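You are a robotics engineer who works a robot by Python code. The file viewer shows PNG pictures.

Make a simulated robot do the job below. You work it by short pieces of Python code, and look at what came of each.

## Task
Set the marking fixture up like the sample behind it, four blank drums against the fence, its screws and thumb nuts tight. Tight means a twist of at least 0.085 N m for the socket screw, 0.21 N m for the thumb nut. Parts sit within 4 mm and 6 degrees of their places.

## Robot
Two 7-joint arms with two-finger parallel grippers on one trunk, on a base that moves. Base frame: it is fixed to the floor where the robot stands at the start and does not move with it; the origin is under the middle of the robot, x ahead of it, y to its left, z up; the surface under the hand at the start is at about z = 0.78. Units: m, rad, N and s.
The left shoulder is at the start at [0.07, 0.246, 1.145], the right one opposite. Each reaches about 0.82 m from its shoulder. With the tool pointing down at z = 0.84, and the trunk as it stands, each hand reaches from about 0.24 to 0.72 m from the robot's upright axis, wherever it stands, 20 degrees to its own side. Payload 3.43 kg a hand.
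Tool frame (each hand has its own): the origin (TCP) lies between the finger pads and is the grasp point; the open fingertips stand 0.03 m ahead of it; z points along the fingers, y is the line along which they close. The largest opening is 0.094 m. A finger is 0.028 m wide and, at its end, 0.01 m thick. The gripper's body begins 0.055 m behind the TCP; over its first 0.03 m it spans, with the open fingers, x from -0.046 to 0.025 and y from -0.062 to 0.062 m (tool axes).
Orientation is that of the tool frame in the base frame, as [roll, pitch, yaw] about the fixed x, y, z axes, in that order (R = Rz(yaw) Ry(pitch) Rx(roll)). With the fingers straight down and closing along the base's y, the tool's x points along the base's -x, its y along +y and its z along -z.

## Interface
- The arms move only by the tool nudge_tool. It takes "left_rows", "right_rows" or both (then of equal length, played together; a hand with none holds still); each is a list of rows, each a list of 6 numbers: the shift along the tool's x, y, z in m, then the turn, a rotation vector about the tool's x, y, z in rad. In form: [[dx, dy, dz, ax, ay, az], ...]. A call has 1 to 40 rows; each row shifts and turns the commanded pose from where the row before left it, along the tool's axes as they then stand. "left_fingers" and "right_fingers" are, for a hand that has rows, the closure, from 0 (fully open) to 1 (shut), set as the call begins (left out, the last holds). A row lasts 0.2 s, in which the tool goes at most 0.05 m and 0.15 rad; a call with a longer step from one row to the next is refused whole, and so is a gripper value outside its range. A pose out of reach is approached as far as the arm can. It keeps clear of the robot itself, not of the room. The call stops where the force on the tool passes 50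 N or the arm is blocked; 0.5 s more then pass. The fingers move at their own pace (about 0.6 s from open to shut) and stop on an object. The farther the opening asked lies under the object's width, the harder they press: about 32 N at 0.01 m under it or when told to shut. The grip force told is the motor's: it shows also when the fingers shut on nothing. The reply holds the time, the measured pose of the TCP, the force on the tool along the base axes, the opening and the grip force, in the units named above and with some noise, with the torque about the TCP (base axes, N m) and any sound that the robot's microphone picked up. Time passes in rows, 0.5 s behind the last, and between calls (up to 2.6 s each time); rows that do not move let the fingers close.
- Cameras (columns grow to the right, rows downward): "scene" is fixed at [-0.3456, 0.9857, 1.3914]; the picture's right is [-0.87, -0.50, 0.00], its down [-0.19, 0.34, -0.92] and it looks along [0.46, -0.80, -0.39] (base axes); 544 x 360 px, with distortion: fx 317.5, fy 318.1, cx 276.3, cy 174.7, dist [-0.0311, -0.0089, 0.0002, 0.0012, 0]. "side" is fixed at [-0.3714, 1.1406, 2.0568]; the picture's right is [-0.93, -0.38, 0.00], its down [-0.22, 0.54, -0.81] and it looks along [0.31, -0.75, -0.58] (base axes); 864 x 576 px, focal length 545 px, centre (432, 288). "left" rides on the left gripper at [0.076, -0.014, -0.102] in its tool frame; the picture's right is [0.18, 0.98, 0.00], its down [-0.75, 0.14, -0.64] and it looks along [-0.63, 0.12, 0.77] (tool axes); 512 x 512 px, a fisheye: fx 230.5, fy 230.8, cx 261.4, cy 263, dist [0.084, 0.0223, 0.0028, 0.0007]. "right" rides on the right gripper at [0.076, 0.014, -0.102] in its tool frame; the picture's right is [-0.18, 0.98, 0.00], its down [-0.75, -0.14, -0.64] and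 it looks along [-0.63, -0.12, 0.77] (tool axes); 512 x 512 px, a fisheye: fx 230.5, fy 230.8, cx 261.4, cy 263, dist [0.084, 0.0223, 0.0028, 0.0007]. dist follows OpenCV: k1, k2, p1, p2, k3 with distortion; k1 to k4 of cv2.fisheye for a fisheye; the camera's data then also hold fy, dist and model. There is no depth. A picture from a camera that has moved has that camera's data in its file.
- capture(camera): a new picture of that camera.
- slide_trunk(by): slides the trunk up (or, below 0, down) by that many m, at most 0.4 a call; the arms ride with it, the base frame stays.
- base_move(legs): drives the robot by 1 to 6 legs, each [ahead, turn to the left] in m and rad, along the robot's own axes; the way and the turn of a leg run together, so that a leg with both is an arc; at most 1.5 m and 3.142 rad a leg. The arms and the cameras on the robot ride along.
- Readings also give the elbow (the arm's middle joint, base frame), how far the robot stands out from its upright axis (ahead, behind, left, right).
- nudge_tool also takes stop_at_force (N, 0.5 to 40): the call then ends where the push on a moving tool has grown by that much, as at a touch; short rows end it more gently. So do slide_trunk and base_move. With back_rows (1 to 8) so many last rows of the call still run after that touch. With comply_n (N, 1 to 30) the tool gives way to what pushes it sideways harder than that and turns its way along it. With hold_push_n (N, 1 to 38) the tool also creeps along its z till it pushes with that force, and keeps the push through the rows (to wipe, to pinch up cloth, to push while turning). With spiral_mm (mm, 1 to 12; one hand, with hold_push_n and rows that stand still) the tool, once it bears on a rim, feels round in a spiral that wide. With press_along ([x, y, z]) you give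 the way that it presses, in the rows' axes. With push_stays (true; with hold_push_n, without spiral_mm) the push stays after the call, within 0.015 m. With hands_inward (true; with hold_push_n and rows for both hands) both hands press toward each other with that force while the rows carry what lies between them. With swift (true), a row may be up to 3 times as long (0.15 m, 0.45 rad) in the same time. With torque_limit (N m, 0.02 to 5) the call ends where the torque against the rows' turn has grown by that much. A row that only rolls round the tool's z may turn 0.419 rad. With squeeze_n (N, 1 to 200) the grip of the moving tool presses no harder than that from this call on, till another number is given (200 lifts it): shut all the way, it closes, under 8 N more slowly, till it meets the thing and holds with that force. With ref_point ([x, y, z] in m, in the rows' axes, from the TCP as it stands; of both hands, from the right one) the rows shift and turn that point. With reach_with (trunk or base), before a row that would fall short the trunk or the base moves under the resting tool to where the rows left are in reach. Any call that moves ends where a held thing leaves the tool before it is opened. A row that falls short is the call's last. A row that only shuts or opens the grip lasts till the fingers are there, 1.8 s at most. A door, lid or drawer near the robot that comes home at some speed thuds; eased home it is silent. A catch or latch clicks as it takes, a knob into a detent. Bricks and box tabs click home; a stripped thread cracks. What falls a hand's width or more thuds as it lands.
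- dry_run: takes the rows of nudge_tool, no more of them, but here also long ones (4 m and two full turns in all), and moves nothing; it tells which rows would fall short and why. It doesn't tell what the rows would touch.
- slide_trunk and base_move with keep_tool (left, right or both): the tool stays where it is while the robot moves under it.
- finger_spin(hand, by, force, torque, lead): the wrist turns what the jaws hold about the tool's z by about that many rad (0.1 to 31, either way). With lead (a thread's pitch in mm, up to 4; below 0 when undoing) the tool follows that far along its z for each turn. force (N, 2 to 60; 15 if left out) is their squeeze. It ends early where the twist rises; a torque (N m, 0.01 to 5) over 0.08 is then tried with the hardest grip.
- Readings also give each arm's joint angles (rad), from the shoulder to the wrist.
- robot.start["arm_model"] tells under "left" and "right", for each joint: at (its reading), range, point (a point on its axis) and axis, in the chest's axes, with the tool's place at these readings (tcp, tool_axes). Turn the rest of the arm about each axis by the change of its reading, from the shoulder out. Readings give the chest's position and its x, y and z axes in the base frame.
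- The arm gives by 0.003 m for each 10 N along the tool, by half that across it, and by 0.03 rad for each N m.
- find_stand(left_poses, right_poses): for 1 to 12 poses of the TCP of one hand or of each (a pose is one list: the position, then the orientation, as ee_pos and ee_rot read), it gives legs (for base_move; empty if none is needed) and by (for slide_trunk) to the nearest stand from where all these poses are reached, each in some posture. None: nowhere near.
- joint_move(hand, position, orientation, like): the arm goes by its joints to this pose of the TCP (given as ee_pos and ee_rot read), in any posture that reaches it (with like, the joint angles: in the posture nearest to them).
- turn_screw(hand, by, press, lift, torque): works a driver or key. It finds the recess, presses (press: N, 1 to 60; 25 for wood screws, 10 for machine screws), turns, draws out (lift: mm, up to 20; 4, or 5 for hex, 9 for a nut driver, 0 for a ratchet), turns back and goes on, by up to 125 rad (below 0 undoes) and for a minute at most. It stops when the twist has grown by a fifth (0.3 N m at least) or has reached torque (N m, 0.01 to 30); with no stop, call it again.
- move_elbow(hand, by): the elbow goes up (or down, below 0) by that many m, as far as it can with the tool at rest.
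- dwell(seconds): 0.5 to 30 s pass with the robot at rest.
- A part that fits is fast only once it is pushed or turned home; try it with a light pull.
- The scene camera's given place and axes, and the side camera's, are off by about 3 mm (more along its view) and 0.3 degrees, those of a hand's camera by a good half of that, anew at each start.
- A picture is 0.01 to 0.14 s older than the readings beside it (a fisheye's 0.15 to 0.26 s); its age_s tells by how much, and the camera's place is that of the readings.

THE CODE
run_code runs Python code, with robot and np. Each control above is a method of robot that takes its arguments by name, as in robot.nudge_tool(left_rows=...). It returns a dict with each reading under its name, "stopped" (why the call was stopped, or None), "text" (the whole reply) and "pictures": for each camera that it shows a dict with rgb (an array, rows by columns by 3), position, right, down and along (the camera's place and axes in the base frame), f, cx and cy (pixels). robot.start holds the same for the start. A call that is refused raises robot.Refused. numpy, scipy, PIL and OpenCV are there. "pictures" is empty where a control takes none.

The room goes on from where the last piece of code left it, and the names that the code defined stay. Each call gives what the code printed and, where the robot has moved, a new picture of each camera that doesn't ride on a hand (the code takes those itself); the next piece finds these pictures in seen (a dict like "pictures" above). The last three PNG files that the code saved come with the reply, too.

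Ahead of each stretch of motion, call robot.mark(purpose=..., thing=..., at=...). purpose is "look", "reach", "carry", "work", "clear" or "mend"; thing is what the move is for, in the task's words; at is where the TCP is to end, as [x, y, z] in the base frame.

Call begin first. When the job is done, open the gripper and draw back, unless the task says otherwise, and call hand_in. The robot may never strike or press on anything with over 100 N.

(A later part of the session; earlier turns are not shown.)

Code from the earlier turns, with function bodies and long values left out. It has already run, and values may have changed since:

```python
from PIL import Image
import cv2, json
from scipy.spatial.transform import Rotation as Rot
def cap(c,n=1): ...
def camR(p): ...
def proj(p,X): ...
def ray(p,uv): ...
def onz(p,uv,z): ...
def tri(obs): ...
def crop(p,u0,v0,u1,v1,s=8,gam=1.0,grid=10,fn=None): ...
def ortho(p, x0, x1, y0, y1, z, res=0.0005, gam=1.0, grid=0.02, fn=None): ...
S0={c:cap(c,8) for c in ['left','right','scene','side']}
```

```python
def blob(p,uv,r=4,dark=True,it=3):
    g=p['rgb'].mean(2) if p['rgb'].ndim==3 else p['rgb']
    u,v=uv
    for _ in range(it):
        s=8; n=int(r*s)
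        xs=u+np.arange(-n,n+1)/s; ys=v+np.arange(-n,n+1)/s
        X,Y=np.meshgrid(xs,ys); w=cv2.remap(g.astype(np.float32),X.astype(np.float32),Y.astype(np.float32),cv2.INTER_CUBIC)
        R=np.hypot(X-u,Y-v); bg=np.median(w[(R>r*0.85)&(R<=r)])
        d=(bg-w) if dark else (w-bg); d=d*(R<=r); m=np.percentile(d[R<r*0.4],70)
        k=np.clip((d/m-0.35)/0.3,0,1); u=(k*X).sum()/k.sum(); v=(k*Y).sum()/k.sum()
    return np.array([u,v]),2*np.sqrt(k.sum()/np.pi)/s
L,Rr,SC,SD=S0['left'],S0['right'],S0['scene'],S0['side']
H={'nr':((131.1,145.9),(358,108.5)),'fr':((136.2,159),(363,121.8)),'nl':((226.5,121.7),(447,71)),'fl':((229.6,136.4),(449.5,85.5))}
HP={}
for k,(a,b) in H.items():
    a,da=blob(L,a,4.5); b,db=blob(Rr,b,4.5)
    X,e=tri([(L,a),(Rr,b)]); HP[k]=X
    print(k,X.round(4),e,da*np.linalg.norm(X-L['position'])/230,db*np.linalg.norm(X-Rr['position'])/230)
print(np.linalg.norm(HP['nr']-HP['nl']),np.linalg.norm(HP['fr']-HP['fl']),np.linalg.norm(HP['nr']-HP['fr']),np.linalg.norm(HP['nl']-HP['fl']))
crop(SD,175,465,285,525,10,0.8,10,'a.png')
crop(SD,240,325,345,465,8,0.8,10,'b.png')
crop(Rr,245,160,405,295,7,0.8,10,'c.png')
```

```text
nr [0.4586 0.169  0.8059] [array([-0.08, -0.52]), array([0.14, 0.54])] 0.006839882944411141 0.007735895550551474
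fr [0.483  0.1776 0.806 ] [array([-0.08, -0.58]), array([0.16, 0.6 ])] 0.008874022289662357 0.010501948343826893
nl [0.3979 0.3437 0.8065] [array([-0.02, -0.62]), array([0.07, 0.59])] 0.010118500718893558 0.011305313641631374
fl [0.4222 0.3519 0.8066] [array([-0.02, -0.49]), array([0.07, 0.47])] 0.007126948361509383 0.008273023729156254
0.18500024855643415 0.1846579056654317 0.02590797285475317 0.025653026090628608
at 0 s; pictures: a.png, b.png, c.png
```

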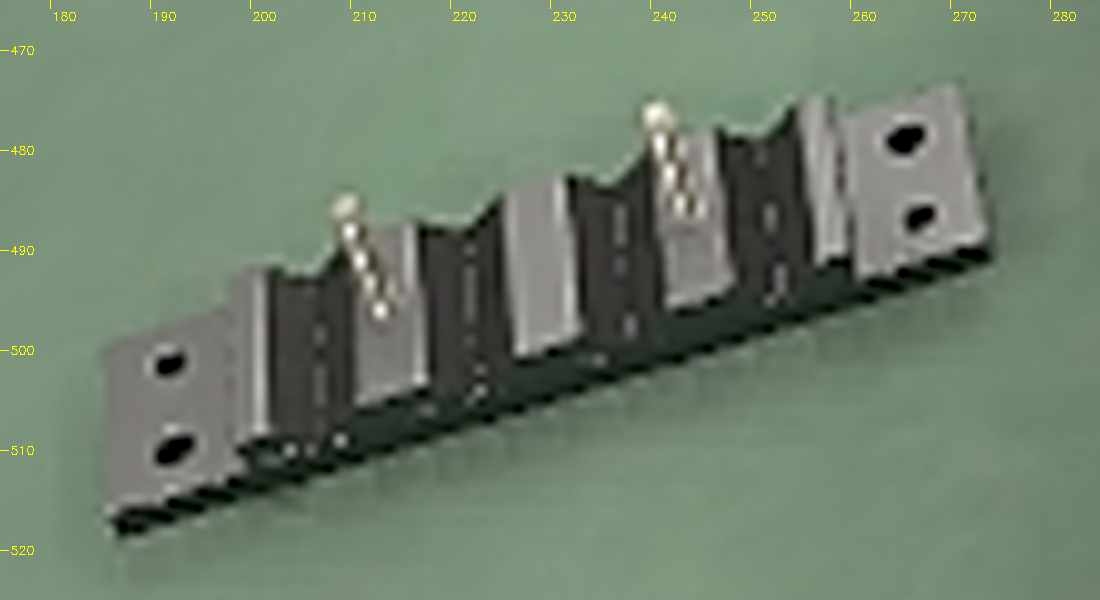

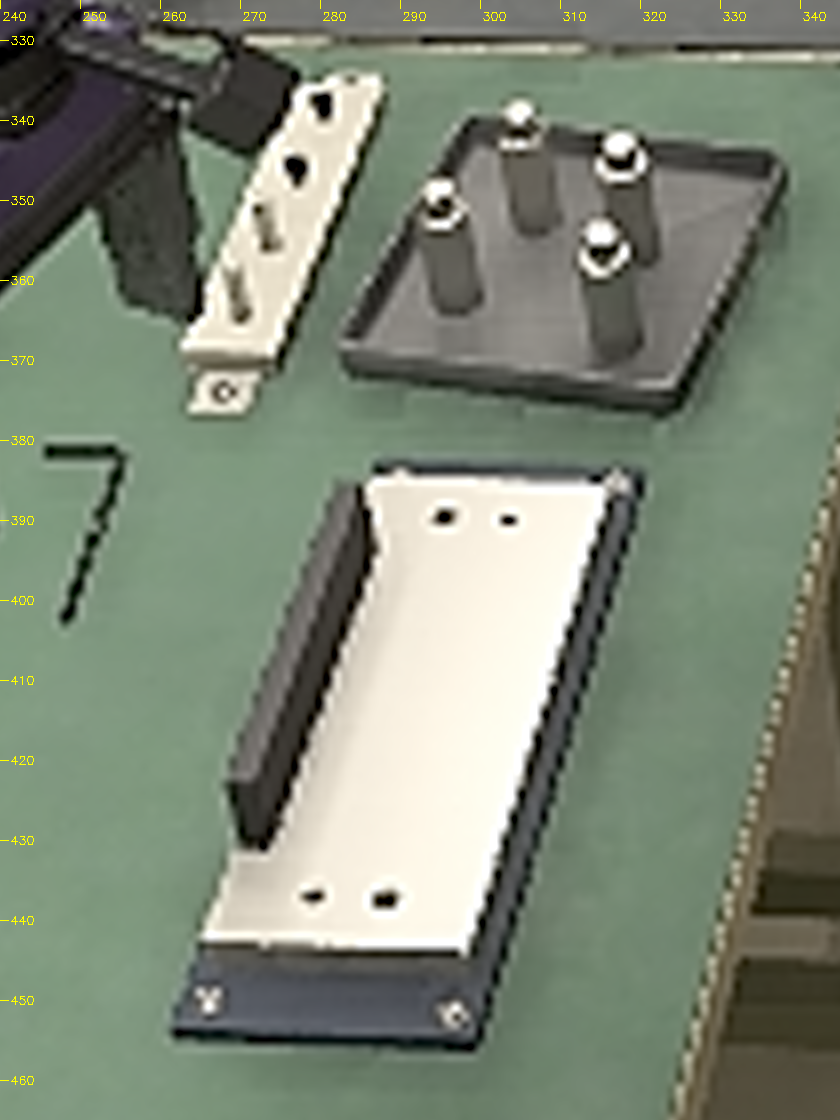

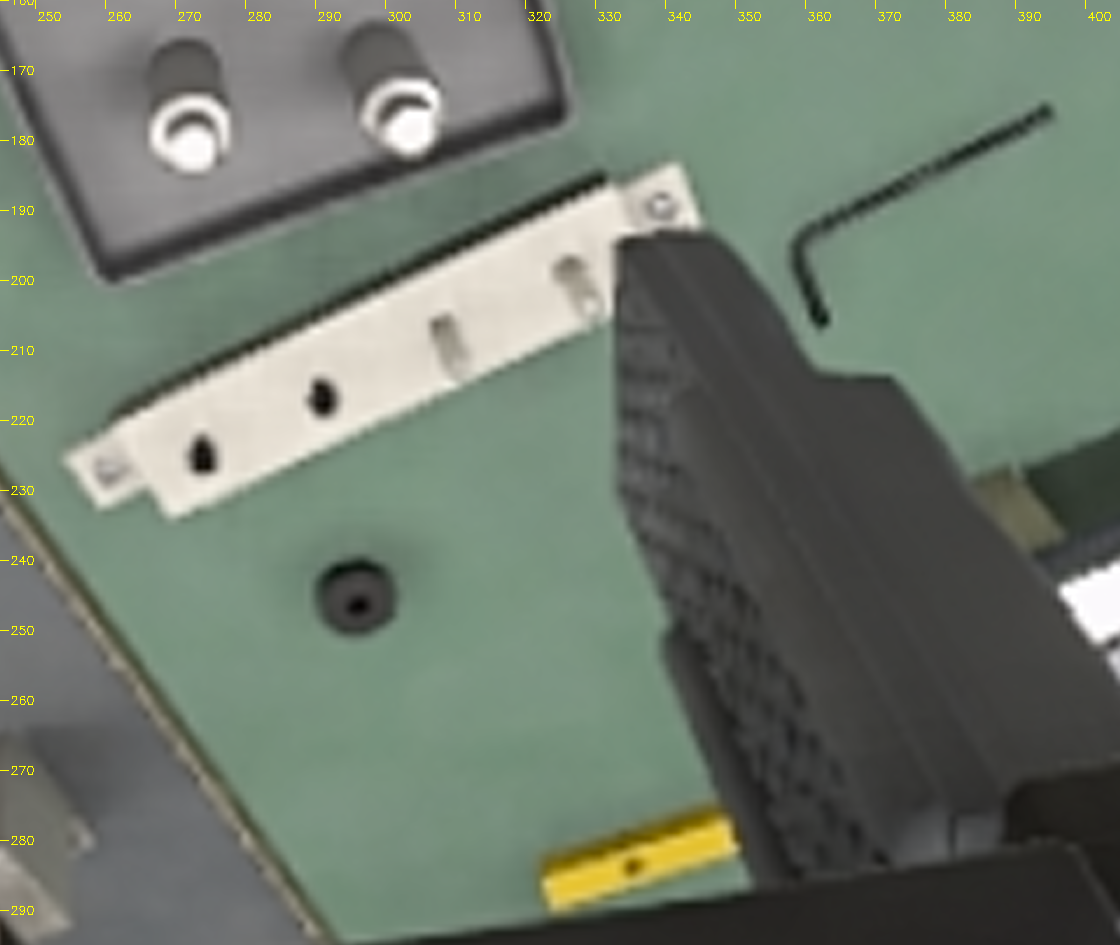

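```python
from scipy.optimize import least_squares
OB={
'nr':dict(left=(131.1,145.9),right=(358,108.5),side=(303.5,390),scene=(202,200)),
'fr':dict(left=(136.2,159),right=(363,121.8),side=(295.5,389.5),scene=(195.1,199.7)),
'nl':dict(left=(226.5,121.7),right=(447,71),side=(288.1,437.4),scene=(180.2,225.2)),
'fl':dict(left=(229.6,136.4),right=(449.5,85.5),side=(279.1,437),scene=(173.2,224.8)),
'bNb':dict(left=(303.6,126.5),side=(265.5,478.9),scene=(153,250.5)),
'bNs':dict(left=(316.3,119.2),side=(267,486.7),scene=(152.2,255.7)),
'bFs':dict(left=(342.8,206.2),side=(192,501.3),scene=(88.3,258.8)),
'bFb':dict(left=(353.8,201),side=(192.3,509.9),scene=(86.3,264)),
'stN':dict(left=(331,157),side=(240.6,476.5),scene=(130.3,240.5)),
'stF':dict(left=(347.7,193.4),side=(209.6,485.7),scene=(103,243.6)),
'sbN':dict(left=(324.7,150.3),side=(243.5,486),scene=(133,252)),
'sbF':dict(left=(340,185),side=(213,496),scene=(106,256)),
'D1':dict(right=(297.5,134),left=(67,162.3),side=(315,354)),
'D2':dict(right=(269.2,151.7),left=(49.5,172.3),side=(317.3,343)),
'D3':dict(right=(303.3,178.3),left=(77,199.5),side=(294.8,348.8)),
'D4':dict(right=(272.5,181.3),left=(55.3,195.8),side=(305,339)),
'S1':dict(right=(291,217.3),left=(87.7,227),side=(276.8,346)),
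'S2':dict(right=(274,225.5),left=(75.8,230),side=(280.1,337.8)),
'P1t':dict(right=(329,203.5),left=(110,224.5)),
'P2t':dict(right=(310.5,212.5),left=(96.8,227.3)),
'P1b':dict(right=(326.3,198.5),left=(115.2,218.7),side=(270,364)),
'P2b':dict(right=(308.4,206.8),left=(102,222),side=(274,355.3)),
'N1':dict(right=(296,246),left=(99,252.2),scene=(175.5,176)),
'Kl':dict(right=(394.7,175.8),side=(248.1,402.7),scene=(158,206.2)),
'Kb':dict(right=(358.5,194.7),side=(255.2,381.5),scene=(167.7,195.8)),
'Ks':dict(right=(362.4,206.2),side=(245.6,381.4),scene=(160.3,195)),
'Bh':dict(right=(335.4,283.7),side=(201.8,349.8),scene=(137,176.3)),
'c1':dict(left=(244.8,99),side=(296.7,451.8),scene=(185,235.7)),
'c2':dict(left=(253,148.5),side=(266,450),scene=(160.5,233)),
'rk':dict(left=(129,213.5),right=(339.3,189.3),side=(268,373.8)),
'fT1':dict(left=(220.5,154.8),side=(271.7,422.7),scene=(168.7,212.3),right=(456.8,101.8)),
'sNutL':dict(right=(475.5,246),side=(180.2,387.6)),
'sNutR':dict(right=(443.6,260),side=(191,369)),
'sPinL':dict(right=(482.5,226.3),side=(173.6,403.5+10)),
'sScrR':dict(right=(408.3,257.6),side=(199.6,369)),
}
for k in ['nr','fr','nl','fl','bNb','bNs','bFs','bFb']:
    for c in OB[k]:
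        OB[k][c]=tuple(blob(S0[c],OB[k][c],4.5 if c in('left','right') else 3)[0])
cams=['left','right','side','scene']
def adj(p,d):
    q=dict(p); R=camR(p); Rn=Rot.from_rotvec(d[3:]).as_matrix()@R
    q['position']=p['position']+R.T@d[:3]; q['right'],q['down'],q['along']=Rn; return q
names=list(OB); X0=np.array([tri([(S0[c],uv) for c,uv in OB[k].items()])[0] for k in names])
def res(x):
    d=x[:24].reshape(4,6); X=x[24:].reshape(-1,3); r=[]
    Q={c:adj(S0[c],d[i]) for i,c in enumerate(cams)}
    for j,k in enumerate(names):
        for c,uv in OB[k].items(): r+=list((proj(Q[c],X[j])-uv)/(0.2 if j<8 else 0.5))
    for i,c in enumerate(cams):
        s=0.55 if i<2 else 1
        r+=list(d[i,:3]/(0.002*s))+list(d[i,3:]/(0.004*s))
    return np.array(r)
o=least_squares(res,np.r_[np.zeros(24),X0.ravel()],loss='soft_l1',x_scale=0.001)
D=o.x[:24].reshape(4,6); W={k:o.x[24:].reshape(-1,3)[j] for j,k in enumerate(names)}
Q0={c:adj(S0[c],D[i]) for i,c in enumerate(cams)}
print(D.round(4))
for k in names: print(k,W[k].round(4),[np.round(proj(Q0[c],W[k])-uv,1).tolist() for c,uv in OB[k].items()])
print('N2',onz(Q0['scene'],(152.8,186.5),W['N1'][2]))
```

```text
[[ 0.0006 -0.0005 -0.0006 -0.0005 -0.0012  0.0004]
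 [-0.0001  0.0003  0.0007  0.0025  0.0003  0.0012]
 [-0.0011  0.0005 -0.0013 -0.0014 -0.0023 -0.0021]
 [ 0.0005 -0.0011  0.0025  0.0103 -0.0035 -0.0063]]
nr [0.4592 0.1686 0.8037] [[-0.0, 0.0], [0.0, -0.0], [0.1, -0.2], [-0.7, 3.0]]
fr [0.4837 0.1772 0.8039] [[-0.1, -0.1], [0.1, 0.1], [-0.1, -0.1], [0.0, 1.4]]
nl [0.3981 0.3445 0.8026] [[0.3, -0.1], [-0.2, 0.0], [-0.1, -0.1], [0.0, -0.4]]
fl [0.4226 0.3526 0.8036] [[0.1, 0.1], [0.0, -0.0], [-0.0, -0.4], [0.9, 0.5]]
bNb [0.3825 0.4772 0.7894] [[-0.0, -0.0], [-0.2, 0.1], [0.2, -0.0]]
bNs [0.365  0.4976 0.7814] [[-0.1, -0.1], [-0.1, 2.3], [-0.1, -0.8]]
bFs [0.5181 0.6041 0.7891] [[0.1, 0.2], [0.1, -0.1], [0.0, 0.3]]
bFb [0.5003 0.6233 0.7884] [[-0.1, -0.1], [0.0, 0.2], [-0.2, -0.4]]
stN [0.414  0.5242 0.8443] [[-0.1, -0.1], [-0.2, 0.1], [0.0, -0.1]]
stF [0.4689 0.5761 0.8454] [[-0.0, -0.0], [-0.0, -0.0], [-0.0, 0.0]]
sbN [0.4136 0.5236 0.8025] [[0.1, 0.5], [0.5, 0.2], [0.3, -0.1]]
sbF [0.4711 0.5759 0.7997] [[0.1, 0.2], [0.2, -0.0], [0.1, 0.1]]
D1 [0.4843 0.0511 0.8472] [[0.0, 0.0], [0.0, 0.0], [0.1, 0.0]]
D2 [0.5058 0.0014 0.8479] [[0.1, 0.2], [0.0, -0.2], [0.2, -0.1]]
D3 [0.5625 0.0526 0.8454] [[0.0, 0.1], [-0.0, -0.3], [-0.2, -0.0]]
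D4 [ 0.5583 -0.002   0.8467] [[-0.0, -0.1], [0.1, -0.1], [-0.3, -0.2]]
S1 [0.6616 0.0235 0.8017] [[-0.0, -0.1], [0.2, 0.1], [0.2, -0.2]]
S2 [ 0.6745 -0.0157  0.8034] [[0.0, -0.0], [0.1, 0.1], [0.2, -0.1]]
P1t [0.6326 0.103  0.8195] [[0.0, 0.0], [-0.0, -0.0]]
P2t [0.647  0.0638 0.8186] [[-0.1, -0.3], [0.0, 0.4]]
P1b [0.6326 0.1032 0.7951] [[0.0, -0.0], [0.0, 0.3], [0.5, 0.2]]
P2b [0.6462 0.0637 0.7952] [[0.0, 0.0], [-0.2, 0.2], [0.1, 0.4]]
N1 [0.7478 0.0271 0.7907] [[-0.1, -0.1], [0.4, 0.0], [0.2, -0.5]]
Kl [0.605  0.2628 0.78  ] [[-0.0, 0.0], [0.0, 0.1], [-0.0, -0.1]]
Kb [0.6404 0.1794 0.7807] [[-0.1, 0.0], [0.1, 0.3], [-0.1, -0.4]]
Ks [0.6706 0.1904 0.7806] [[0.0, 0.1], [-0.1, 0.2], [0.3, -0.1]]
Bh [0.8996 0.1276 0.7907] [[0.1, 0.2], [0.3, -0.1], [-0.2, 0.4]]
c1 [0.3567 0.3677 0.7863] [[-0.1, -0.1], [-0.1, -0.2], [-0.2, 0.2]]
c2 [0.4402 0.3964 0.7871] [[-0.1, -0.1], [-0.2, 0.1], [0.1, -0.1]]
rk [0.621 0.135 0.783] [[0.0, 0.2], [0.0, 0.0], [0.3, 0.1]]
fT1 [0.4483 0.3441 0.8389] [[-0.6, -0.0], [-0.4, 1.0], [-0.3, -0.2], [0.0, -0.3]]
sNutL [0.7034 0.3927 0.9327] [[-0.0, -0.0], [-0.0, -0.0]]
sNutR [0.7286 0.3212 0.932 ] [[0.0, 0.1], [0.1, 0.1]]
sPinL [0.6924 0.4472 0.8861] [[0.0, 0.1], [0.1, 0.1]]
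sScrR [0.7567 0.2722 0.8789] [[-0.0, -0.0], [-0.0, -0.0]]
N2 [0.74724766 0.16376564 0.79073404]
at 0 s; pictures: none, as the robot has not moved
```

```python
def eul(e): return Rot.from_euler('xyz',e).as_matrix()
def plane_view(p,O,ex,ey,a0,a1,b0,b1,res=0.0002,gam=1.0,grid=0.01,fn=None,lines=False):
    # picture right = ex (a), picture down = ey (b)
    A,B=np.meshgrid(np.arange(a0,a1,res),np.arange(b0,b1,res))
    X=np.asarray(O)+A[...,None]*np.asarray(ex)+B[...,None]*np.asarray(ey)
    uv=proj(p,X).astype(np.float32)
    o=cv2.remap(p['rgb'].astype(np.float32),uv[...,0],uv[...,1],cv2.INTER_CUBIC)
    o=(255*(np.clip(o,0,255)/255)**gam).astype(np.uint8).copy()
    if grid:
        ov=o.copy()
        for a in np.arange(np.ceil(a0/grid-1e-6),a1/grid)*grid:
            c=int(round((a-a0)/res)); cv2.line(ov,(c,0),(c,o.shape[0] if lines else 10),(255,255,0),1); cv2.putText(o,'%g'%round(a*1000),(c+2,22),0,0.4,(255,0,0),1);cv2.putText(ov,'%g'%round(a*1000),(c+2,22),0,0.4,(255,0,0),1)
        for b in np.arange(np.ceil(b0/grid-1e-6),b1/grid)*grid:
            r=int(round((b-b0)/res)); cv2.line(ov,(0,r),(o.shape[1] if lines else 10,r),(255,255,0),1); cv2.putText(o,'%g'%round(b*1000),(12,r+4),0,0.4,(255,0,0),1);cv2.putText(ov,'%g'%round(b*1000),(12,r+4),0,0.4,(255,0,0),1)
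        o=cv2.addWeighted(o,0.65 if lines else 0,ov,0.35 if lines else 1,0)
    if fn: Image.fromarray(o).save(fn)
    return o
ps=np.array([robot.capture(camera='left')['pictures']['left']['position'] for i in range(6)]); print(ps.std(0),ps[0])
st=robot.start
TL=np.array(st['left_ee_pos']);RL=eul(st['left_ee_rot']);TR=np.array(st['right_ee_pos']);RR=eul(st['right_ee_rot'])
for h,T,R_ in (('left',TL,RL),('right',TR,RR)):
    p=st['pictures'][h]; print(h,R_.T@(p['position']-T),(camR(p)@R_).round(4))
a=plane_view(L,TL+RL[:,1]*0.047,RL[:,0],RL[:,2],-0.03,0.03,-0.06,0.04,0.00015,0.5,lines=True)
b=plane_view(L,TL-RL[:,1]*0.047,RL[:,0],RL[:,2],-0.03,0.03,-0.06,0.04,0.00015,0.5,lines=True)
c=plane_view(Rr,TR-RR[:,1]*0.047,RR[:,0],RR[:,2],-0.03,0.03,-0.06,0.04,0.00015,0.5,lines=True)
Image.fromarray(np.hstack([a,b,c])).save('a.png')
Cb=(W['bNb']+W['bFb'])/2; dl=(W['bFs']+W['bFb'])/2-(W['bNb']+onz(Q0['left'],OB['bNs']['left'],0.789))/2; dl[2]=0; dl/=np.linalg.norm(dl); print(Cb,np.degrees(np.arctan2(dl[1],dl[0])))
dn=np.cross(dl,[0,0,1])
a=plane_view(Q0['left'],[Cb[0],Cb[1],0.789],dl,dn,-0.12,0.12,-0.04,0.04,0.0002,0.8,lines=True)
b=plane_view(Q0['left'],[Cb[0],Cb[1],0.801],dl,dn,-0.12,0.12,-0.04,0.04,0.0002,0.8,lines=True)
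Image.fromarray(np.vstack([a,b])).save('b.png')
C=np.mean([W[k] for k in('nr','fr','nl','fl')],0); ev=W['nl']+W['fl']-W['nr']-W['fr']; ev[2]=0; ev/=np.linalg.norm(ev); eu=np.cross(ev,[0,0,1]); ez=np.array([0,0,1.])
print(C,np.degrees(np.arctan2(eu[1],eu[0])))
a=plane_view(Q0['left'],C,-ev,-eu,-0.14,0.14,-0.06,0.06,0.00025,1,lines=True)
b=plane_view(Q0['right'],C,-ev,-eu,-0.14,0.14,-0.06,0.06,0.00025,1,lines=True)
Image.fromarray(np.vstack([a,b])).save('c.png')
def F(X): X=np.asarray(X); return np.array([(X-C)@eu,(X-C)@ev,X[2]])
def Wd(u,v,z): return np.array([*(C+u*eu+v*ev)[:2],z])
for k in W: print(k,F(W[k]).round(4))
```

```text
[5.55111512e-17 5.55111512e-17 0.00000000e+00] [0.346  0.3942 1.2268]
left [ 0.07471548 -0.01528862 -0.10309076] [[ 0.1841  0.9829  0.0044]
 [-0.7523  0.1438 -0.643 ]
 [-0.6326  0.115   0.7659]]
right [ 0.07530784  0.01433184 -0.10200205] [[-0.1853  0.9827  0.002 ]
 [-0.7531 -0.1407 -0.6427]
 [-0.6313 -0.1206  0.7661]]
[0.44137735 0.55024611 0.78888731] 43.16029360919517
[0.44091255 0.26072269 0.80343619] 19.182396014247622
nr [-0.013  -0.0931  0.8037]
fr [ 0.013  -0.0929  0.8039]
nl [-0.0129  0.0932  0.8026]
fl [0.0129 0.0928 0.8036]
bNb [0.0159 0.2236 0.7894]
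bNs [0.0061 0.2486 0.7814]
bFs [0.1857 0.2989 0.7891]
bFb [0.1752 0.323  0.7884]
stN [0.0612 0.2576 0.8443]
stF [0.13   0.2887 0.8454]
sbN [0.0605 0.2572 0.8025]
sbF [0.1321 0.2878 0.7997]
D1 [-0.0279 -0.2123  0.8472]
D2 [-0.0239 -0.2663  0.8479]
D3 [ 0.0465 -0.2365  0.8454]
D4 [ 0.0245 -0.2867  0.8467]
S1 [ 0.1304 -0.2966  0.8017]
S2 [ 0.1298 -0.3378  0.8034]
P1t [ 0.1292 -0.212   0.8195]
P2t [ 0.13   -0.2537  0.8186]
P1b [ 0.1293 -0.2118  0.7951]
P2b [ 0.1292 -0.2536  0.7952]
N1 [ 0.213  -0.3215  0.7907]
Kl [ 0.1557 -0.0519  0.78  ]
Kb [ 0.1617 -0.1424  0.7807]
Ks [ 0.1938 -0.1419  0.7806]
Bh [ 0.3895 -0.2764  0.7907]
c1 [-0.0444  0.1287  0.7863]
c2 [0.0439 0.1284 0.7871]
rk [ 0.1288 -0.1779  0.783 ]
fT1 [0.0344 0.0763 0.8389]
sNutL [0.2913 0.0384 0.9327]
sNutR [ 0.2916 -0.0374  0.932 ]
sPinL [0.2988 0.0935 0.8861]
sScrR [ 0.302  -0.0929  0.8789]
at 0 s; pictures: a.png, b.png, c.png
```

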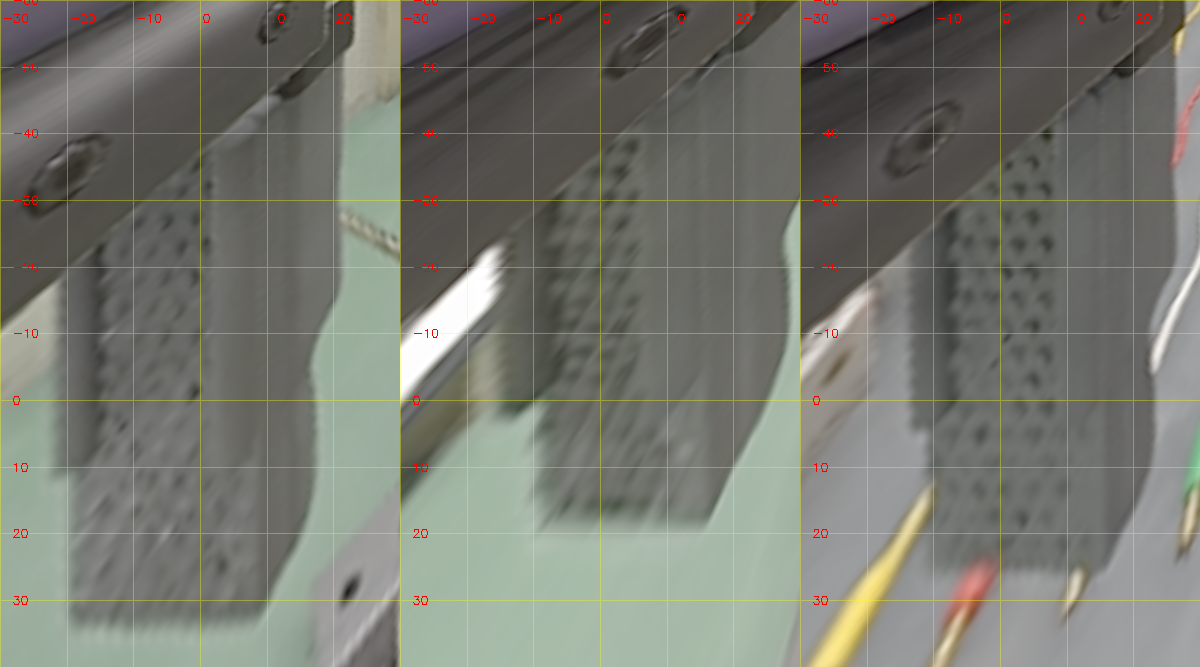

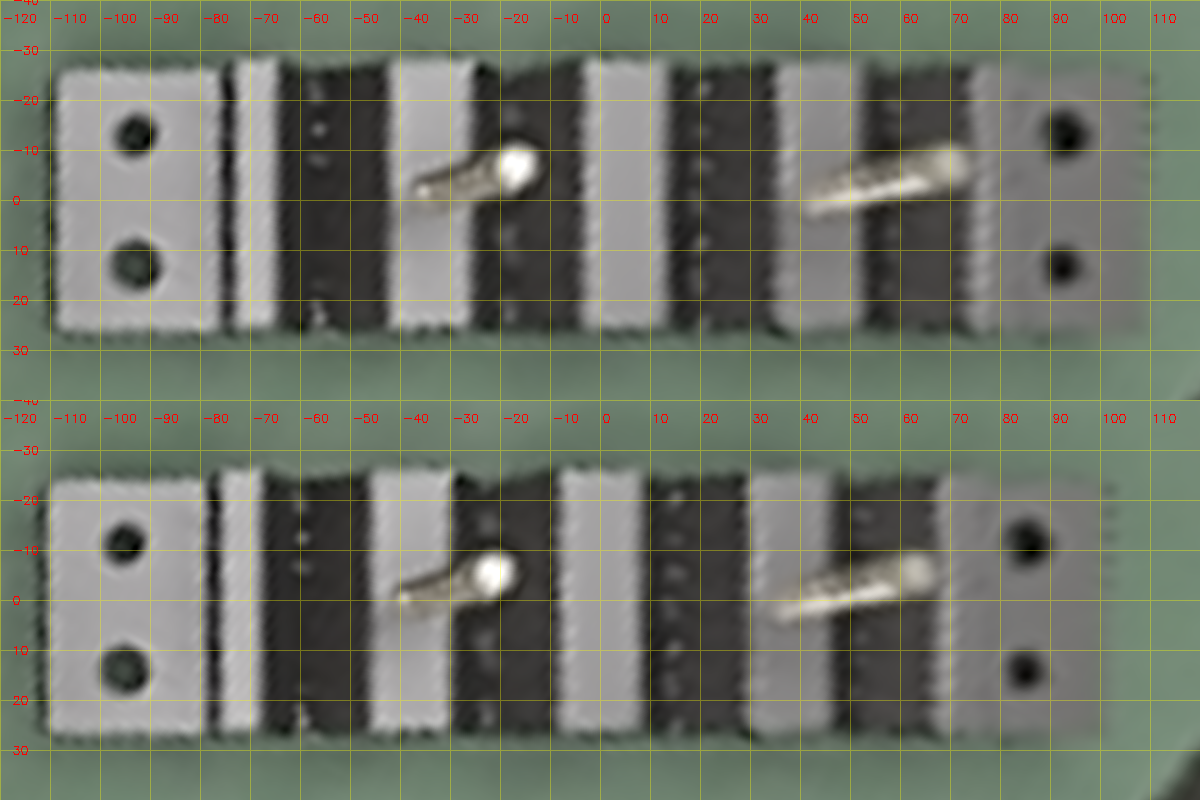

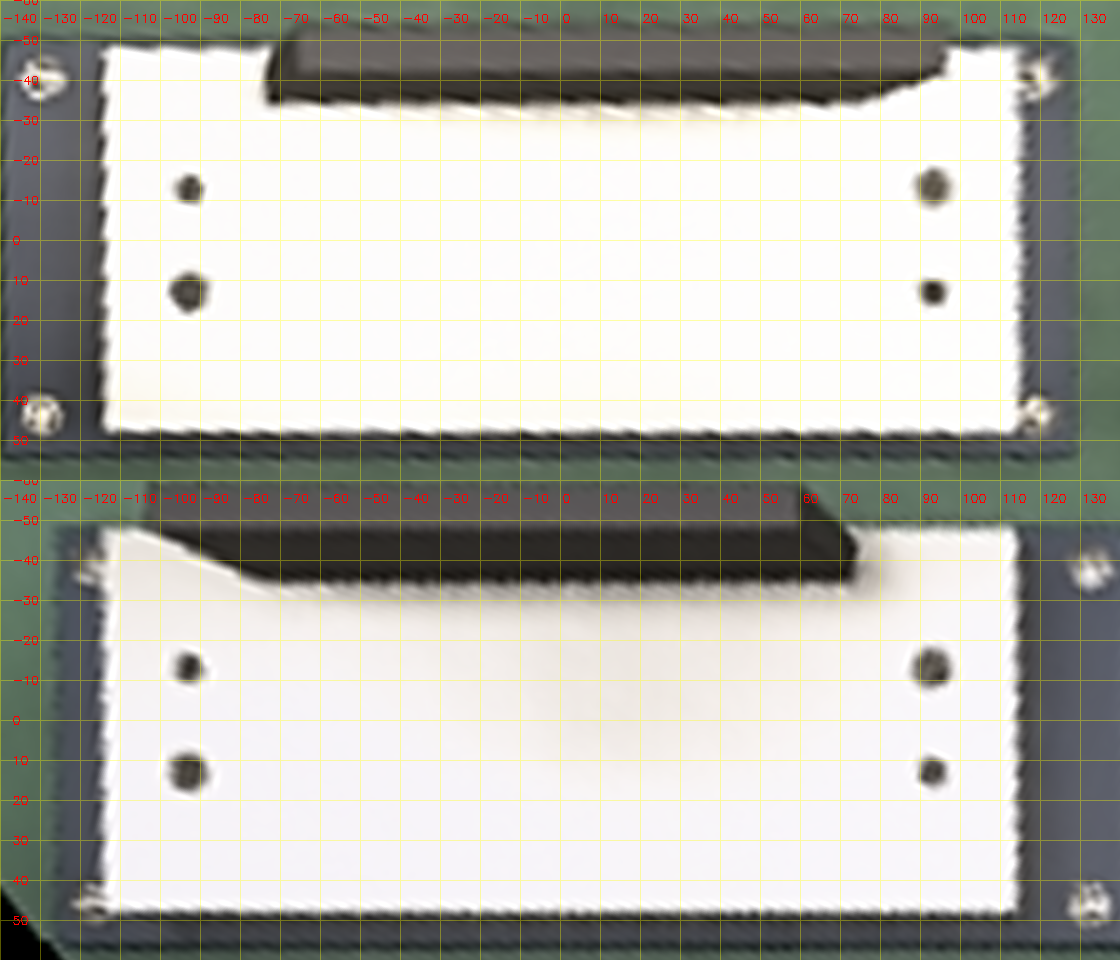

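```python
crop(SC,130,80,400,360,4,0.6,20,'a.png')
crop(SD,290,230,540,576,3.5,0.6,20,'b.png')
def toolR(yaw,tilt=0.0,roll=0.0):
    # yaw: heading of -x_tool (base); tilt: fingers lean toward that heading; roll about tool z
    R0=np.array([[-1,0,0],[0,1,0],[0,0,-1.]])
    return Rot.from_euler('z',yaw).as_matrix()@Rot.from_euler('y',-tilt).as_matrix()@R0@Rot.from_euler('z',roll).as_matrix()
FA=np.arctan2(eu[1],eu[0])
def pose(p,R): return list(map(float,p))+list(map(float,Rot.from_matrix(R).as_euler('xyz')))
rp=[pose(Wd(0.13,-0.338,0.83),toolR(FA)),pose(Wd(0.013,0.093,0.91),toolR(FA)),pose(Wd(0.258,-0.19,0.81),toolR(FA)),pose(Wd(0.39,-0.238,0.81),toolR(FA)),pose(Wd(0,0,0.87),toolR(FA))]
lp=[pose(Wd(0.096,0.273,0.84),toolR(FA-1.15)),pose(Wd(0,0,0.87),toolR(FA)),pose(Wd(0.157,-0.065,0.81),toolR(FA-1.57))]
print(robot.find_stand(left_poses=lp,right_poses=rp))
print(robot.find_stand(left_poses=lp,right_poses=rp[:2]))
```

```text
{'stopped': None, 'text': 'legs: [[0.0, 0.588], [0.2704, 0.0], [0.0, -0.065]]\nby: -0.1', 'legs': [[0.0, 0.588], [0.2704, 0.0], [0.0, -0.065]], 'by': -0.1, 'pictures': {}}
{'stopped': None, 'text': 'legs: [[0.0, 0.785], [0.2121, 0.0], [0.0, -0.785]]\nby: 0.0', 'legs': [[0.0, 0.785], [0.2121, 0.0], [0.0, -0.785]], 'by': 0.0, 'pictures': {}}
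at 0 s; pictures: scene, side, a.png, b.png
```

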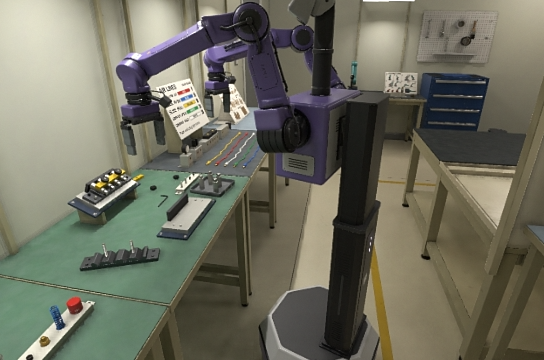

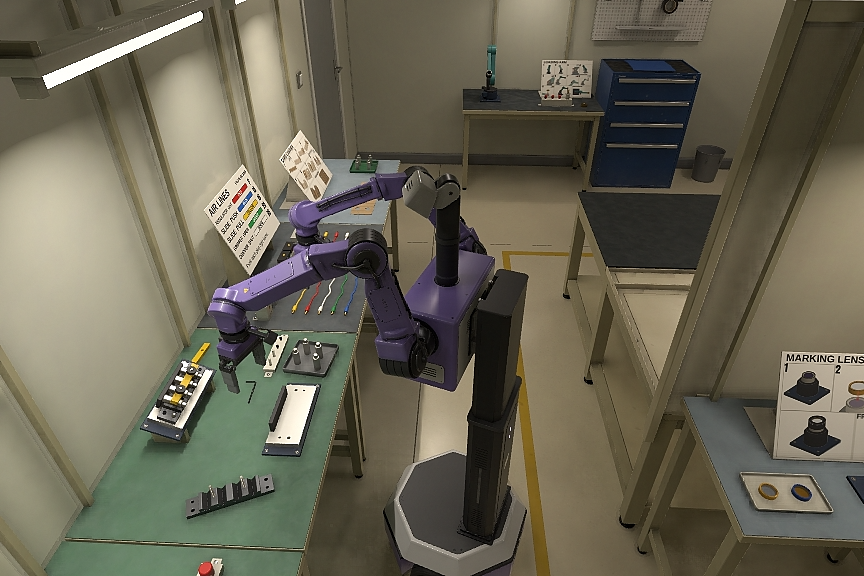

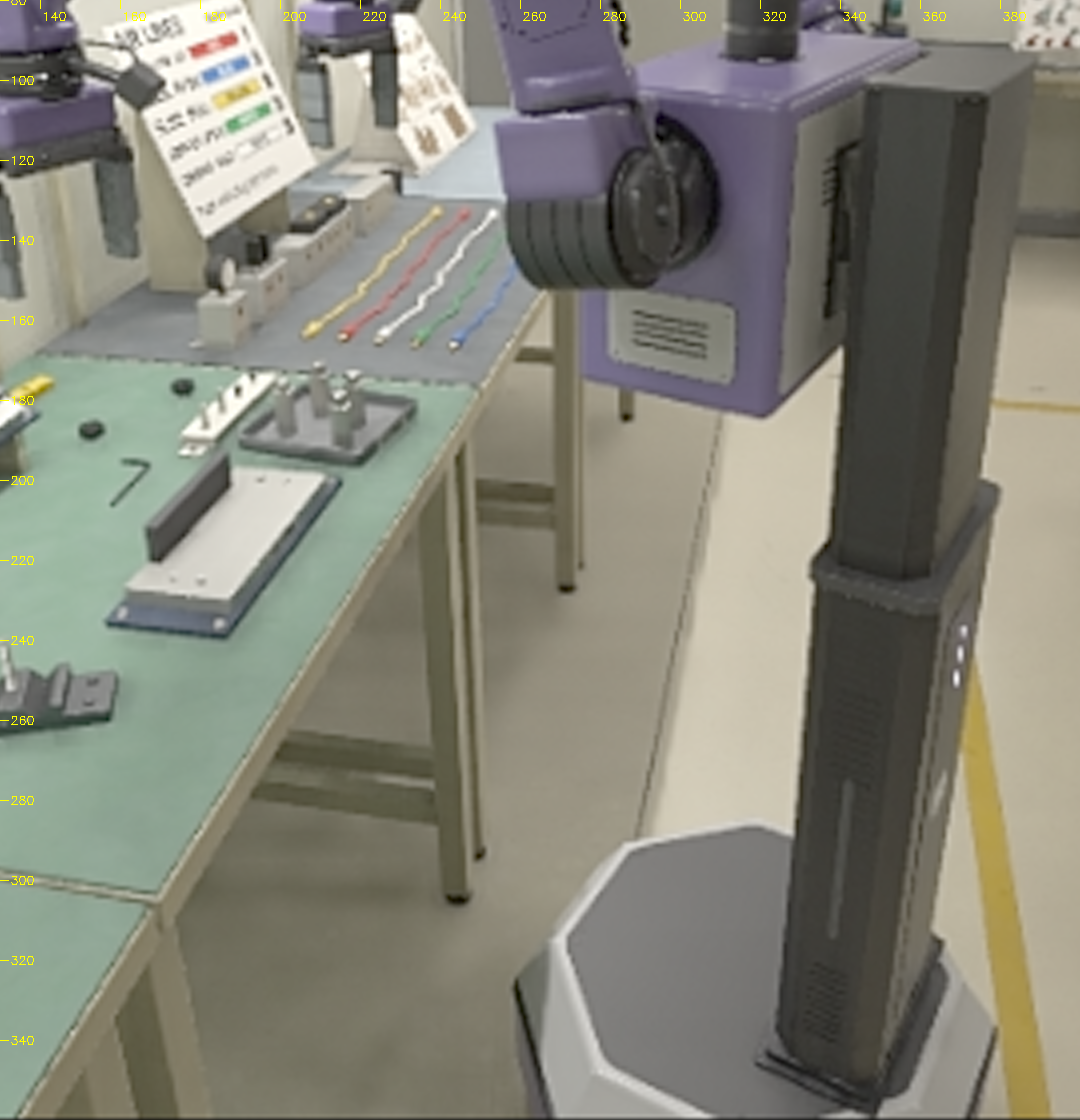

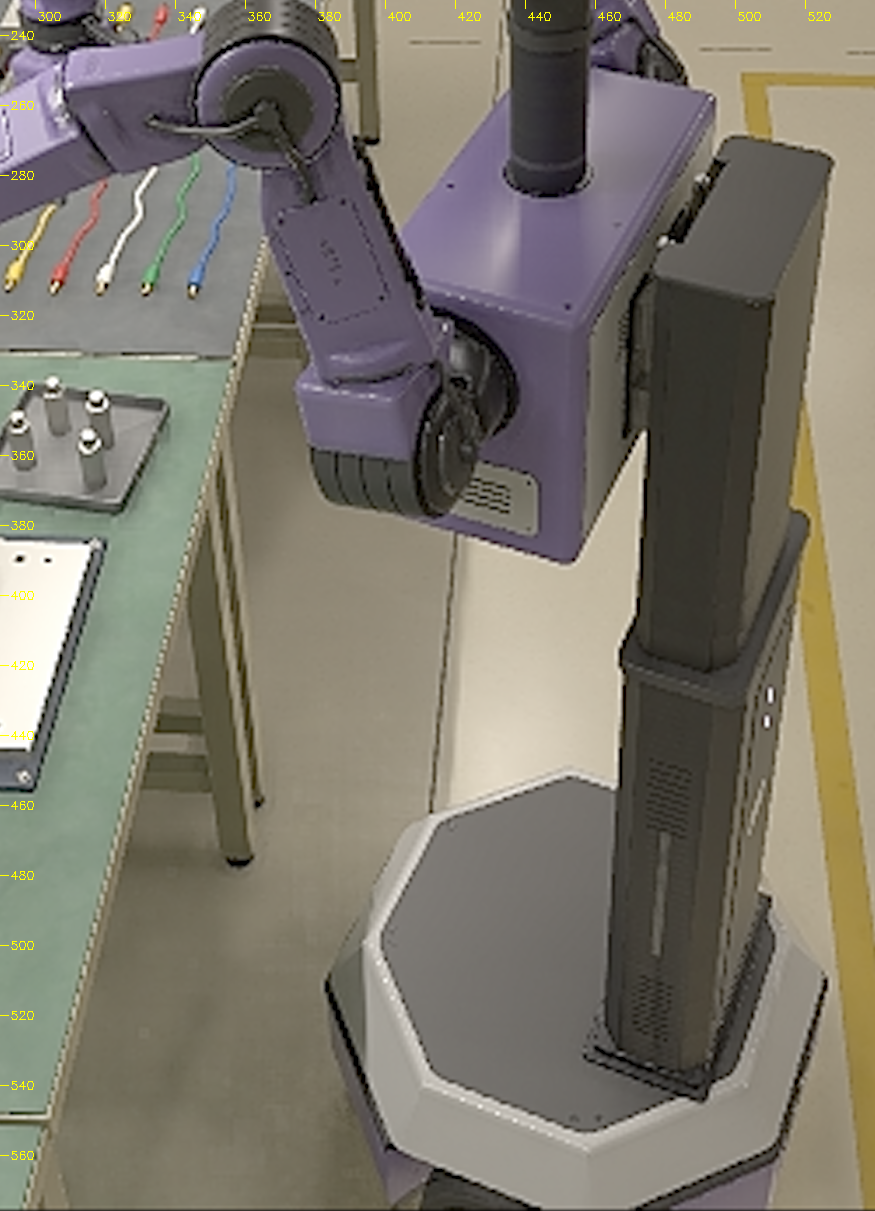

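```python
print('leg',F(onz(Q0['side'],(358,476),0)),F(onz(Q0['scene'],(244,304.5),0)))
def ony(p,uv,y):
    d=ray(p,uv); return p['position']+d*(y-p['position'][1])/d[1]
print('trunk back bottom',tri([(Q0['side'],(452,390)),(Q0['scene'],(321,183))]))
print('trunk front bottom',ony(Q0['scene'],(276,174),0.172))
for uv in [(353.5,333),(301,548),(200,545),(250,331)]: print(F(onz(Q0['side'],uv,0.779)))
AM=robot.start['arm_model']
def fk(h,q):
    m=AM[h]; T=np.eye(4); pts=[]
    for i in range(7):
        a=np.array(m['axis'][i]); a=a/np.linalg.norm(a); p=np.array(m['point'][i]); pts.append(T[:3,:3]@p+T[:3,3])
        R=Rot.from_rotvec(a*(q[i]-m['at'][i])).as_matrix(); M=np.eye(4); M[:3,:3]=R; M[:3,3]=p-R@p; T=T@M
    Rt=np.array(m['tool_axes']).T
    return T[:3,:3]@np.array(m['tcp'])+T[:3,3],T[:3,:3]@Rt,np.array(pts)
def ik(h,p,R,q0,stand=(0,0,0,1.1455)):
    x,y,th,z=stand; Rb=Rot.from_euler('z',th).as_matrix(); pc=Rb.T@(np.asarray(p)-[x,y,z]); Rc=Rb.T@R
    rg=np.array(AM[h]['range']); q0=np.clip(q0,rg[:,0]+0.021,rg[:,1]-0.021)
    def r(q):
        a,b,_=fk(h,q); return np.r_[(a-pc)*100,Rot.from_matrix(b@Rc.T).as_rotvec()*20,(q-q0)*0.05]
    o=least_squares(r,q0,bounds=(rg[:,0]+0.02,rg[:,1]-0.02)); a,b,pts=fk(h,o.x)
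    return o.x,np.linalg.norm(a-pc),pts@Rb.T+[x,y,z]
qL0=np.array(AM['left']['at']);qR0=np.array(AM['right']['at'])
def standF(u,v,dth,z=1.1455): p=Wd(u,v,0); return (p[0],p[1],FA+dth,z)
TL_={'block':(Wd(0.096,0.273,0.85),toolR(FA-1.15)),'place':(Wd(0,0,0.87),toolR(FA)),'key-':(Wd(0.157,-0.065,0.81),toolR(FA-1.52)),'key+':(Wd(0.157,-0.065,0.81),toolR(FA+1.62))}
TR_={'S2':(Wd(0.13,-0.338,0.83),toolR(FA)),'fl':(Wd(0.013,0.093,0.92),toolR(FA)),'nr':(Wd(-0.013,-0.093,0.85),toolR(FA)),'N2':(Wd(0.258,-0.19,0.81),toolR(FA)),'bar':(Wd(0.39,-0.238,0.81),toolR(FA+1.57)),
'dpick':(Wd(-0.028,-0.212,0.85),toolR(FA,-0.785)),'dplaceR':(Wd(-0.04,-0.057,0.85),toolR(FA,0.785)),'dplaceL':(Wd(-0.04,0.057,0.85),toolR(FA,0.785))}
for s in [(-0.40,-0.05,0),(-0.40,-0.05,0.19),(-0.35,-0.05,0.19),(-0.31,-0.05,0.19)]:
    print(s)
    for h,TT,q0 in (('left',TL_,qL0),('right',TR_,qR0)):
        for k,(p,R) in TT.items():
            q,e,pts=ik(h,p,R,q0,standF(*s)); print('  ',h,k,q.round(2),round(e,4),F(pts[3]).round(2))
```

```text
leg [-0.07897569 -0.35643671  0.        ] [-0.07526355 -0.35194536  0.        ]
trunk back bottom (array([-0.03094935,  0.15817299,  0.98232223]), [array([ 0.01, -0.  ]), array([-0.01, -0.  ])])
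trunk front bottom [0.11812646 0.172      0.98592993]
[-0.11674732 -0.40463186  0.779     ]
[-0.12414687  0.40324815  0.779     ]
[0.12353477 0.40783873 0.779     ]
[ 0.26267007 -0.39744596  0.779     ]
(-0.4, -0.05, 0)
   left block [ 2.3   0.2  -0.07  1.76  0.01 -0.62 -1.06] 0.0 [-0.1   0.26  1.31]
   left place [ 2.53 -0.38  0.41  1.98  0.26 -0.53  0.57] 0.0 [-0.16  0.08  1.35]
   left key- [ 1.89 -0.38  0.29  1.04  0.04 -0.98 -0.66] 0.0 [-0.07  0.08  1.2 ]
   left key+ [ 1.89 -0.38  0.29  1.04  0.04 -0.98  2.48] 0.0 [-0.07  0.08  1.2 ]
   right S2 [ 2.16  0.31  0.16  1.6  -0.34 -0.73  0.46] 0.0 [-0.08 -0.38  1.28]
   right fl [ 2.2  -0.38  0.86  1.38 -0.3  -1.12  1.5 ] 0.0 [-0.11 -0.17  1.28]
   right nr [ 2.45 -0.33  0.46  1.99 -0.04 -0.47  0.81] 0.0 [-0.14 -0.19  1.34]
   right N2 [ 1.63 -0.08  0.32  0.58 -0.01 -1.27  0.63] 0.0 [-0.04 -0.26  1.13]
   right bar [ 1.43 -0.02  0.65  0.19 -0.37 -1.19 -1.1 ] 0.063 [-0.05 -0.27  1.08]
   right dpick [ 2.05  0.12  0.33  1.63  0.22 -1.5   0.79] 0.0 [-0.06 -0.32  1.25]
   right dplaceR [ 1.78  0.06  0.91  2.24 -1.88 -1.8   2.98] 0.0 [-0.04 -0.29  1.19]
   right dplaceL [ 1.91 -0.38  0.96  1.88 -1.64 -1.57  2.92] 0.0 [-0.08 -0.17  1.22]
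(-0.4, -0.05, 0.19)
   left block [ 2.19 -0.02  0.04  1.54  0.15 -0.75 -1.07] 0.0 [-0.13  0.25  1.29]
   left place [ 2.42 -0.38  0.57  1.79 -0.06 -0.66  0.83] 0.0 [-0.17  0.12  1.33]
   left key- [ 1.45 -0.38  1.06  0.56 -0.8  -1.46 -0.38] 0.0 [-0.1   0.12  1.1 ]
   left key+ [ 1.45 -0.38  1.06  0.56 -0.8  -1.46  2.76] 0.0001 [-0.1   0.12  1.1 ]
   right S2 [ 2.32  0.49 -0.07  1.79 -0.42 -0.61  0.44] 0.0 [-0.06 -0.38  1.3 ]
   right fl [ 2.44 -0.38  0.61  1.6   0.04 -0.9   1.27] 0.0 [-0.12 -0.12  1.33]
   right nr [ 2.49 -0.22  0.34  2.17 -0.04 -0.34  0.79] 0.0 [-0.11 -0.17  1.35]
   right N2 [ 1.86  0.17  0.23  1.06 -0.1  -0.99  0.6 ] 0.0 [ 0.   -0.27  1.2 ]
   right bar [ 1.43  0.18  0.58  0.19 -0.22 -1.31 -1.09] 0.036 [-0.   -0.26  1.08]
   right dpick [ 2.16  0.31  0.19  1.83  0.15 -1.35  0.73] 0.0 [-0.03 -0.31  1.28]
   right dplaceR [ 1.29  0.5   1.17  2.36 -1.94 -2.32  2.98] 0.0 [-0.01 -0.34  1.06]
   right dplaceL [ 2.13 -0.38  0.86  1.98 -1.51 -1.37  2.98] 0.0045 [-0.08 -0.11  1.27]
(-0.35, -0.05, 0.19)
   left block [ 2.29  0.04  0.06  1.77  0.02 -0.61 -1.05] 0.0 [-0.1   0.26  1.31]
   left place [ 2.52 -0.38  0.64  1.97 -0.09 -0.55  0.88] 0.0 [-0.14  0.12  1.34]
   left key- [ 1.79 -0.38  0.68  1.02 -0.45 -1.1  -0.39] 0.0 [-0.05  0.13  1.18]
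   left key+ [ 1.79 -0.38  0.68  1.02 -0.45 -1.1   2.75] 0.0 [-0.05  0.13  1.18]
   right S2 [ 2.41  0.45 -0.16  1.99 -0.47 -0.46  0.43] 0.0 [-0.02 -0.37  1.32]
   right fl [ 2.52 -0.38  0.71  1.74 -0.02 -0.83  1.37] 0.0 [-0.09 -0.12  1.35]
   right nr [ 2.57 -0.28  0.42  2.31  0.   -0.23  0.8 ] 0.0 [-0.08 -0.16  1.36]
   right N2 [ 2.01  0.18  0.18  1.37 -0.17 -0.8   0.62] 0.0 [ 0.04 -0.27  1.24]
   right bar [ 1.43  0.17  0.45  0.19 -0.03 -1.45 -1.05] 0.0087 [ 0.05 -0.26  1.08]
   right dpick [ 2.22  0.31  0.16  2.02  0.1  -1.19  0.7 ] 0.0 [ 0.01 -0.32  1.29]
   right dplaceR [ 2.46 -0.38  0.85  2.35 -1.48 -1.05  2.98] 0.0212 [-0.08 -0.12  1.34]
   right dplaceL [ 2.1  -0.38  0.95  2.02 -1.42 -1.46  2.98] 0.0114 [-0.03 -0.11  1.26]
(-0.31, -0.05, 0.19)
   left block [ 2.36  0.07  0.06  1.94 -0.08 -0.51 -1.03] 0.0 [-0.07  0.27  1.33]
   left place [ 2.59 -0.38  0.71  2.1  -0.14 -0.46  0.95] 0.0 [-0.11  0.11  1.36]
   left key- [ 1.92 -0.38  0.66  1.26 -0.46 -0.95 -0.34] 0.0 [-0.01  0.13  1.21]
   left key+ [ 1.92 -0.38  0.66  1.26 -0.46 -0.95  2.8 ] 0.0 [-0.01  0.13  1.21]
   right S2 [ 2.47  0.4  -0.23  2.14 -0.49 -0.33  0.4 ] 0.0 [ 0.01 -0.36  1.33]
   right fl [ 2.57 -0.38  0.8   1.84 -0.07 -0.78  1.47] 0.0 [-0.06 -0.12  1.35]
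   right nr [ 2.63 -0.33  0.52  2.41  0.04 -0.15  0.83] 0.0 [-0.06 -0.14  1.37]
   right N2 [ 2.11  0.16  0.15  1.57 -0.22 -0.66  0.63] 0.0 [ 0.07 -0.27  1.27]
   right bar [ 1.67  0.32  0.51  0.73 -0.3  -1.23 -0.96] 0.0 [ 0.1  -0.3   1.15]
   right dpick [ 2.26  0.3   0.15  2.16  0.06 -1.06  0.68] 0.0 [ 0.05 -0.31  1.3 ]
   right dplaceR [ 2.49 -0.38  0.96  2.4  -1.38 -1.07  2.98] 0.0279 [-0.05 -0.12  1.34]
   right dplaceL [ 2.08 -0.38  1.02  2.05 -1.37 -1.51  2.98] 0.018 [ 0.01 -0.11  1.26]
at 0 s; pictures: none, as the robot has not moved
```

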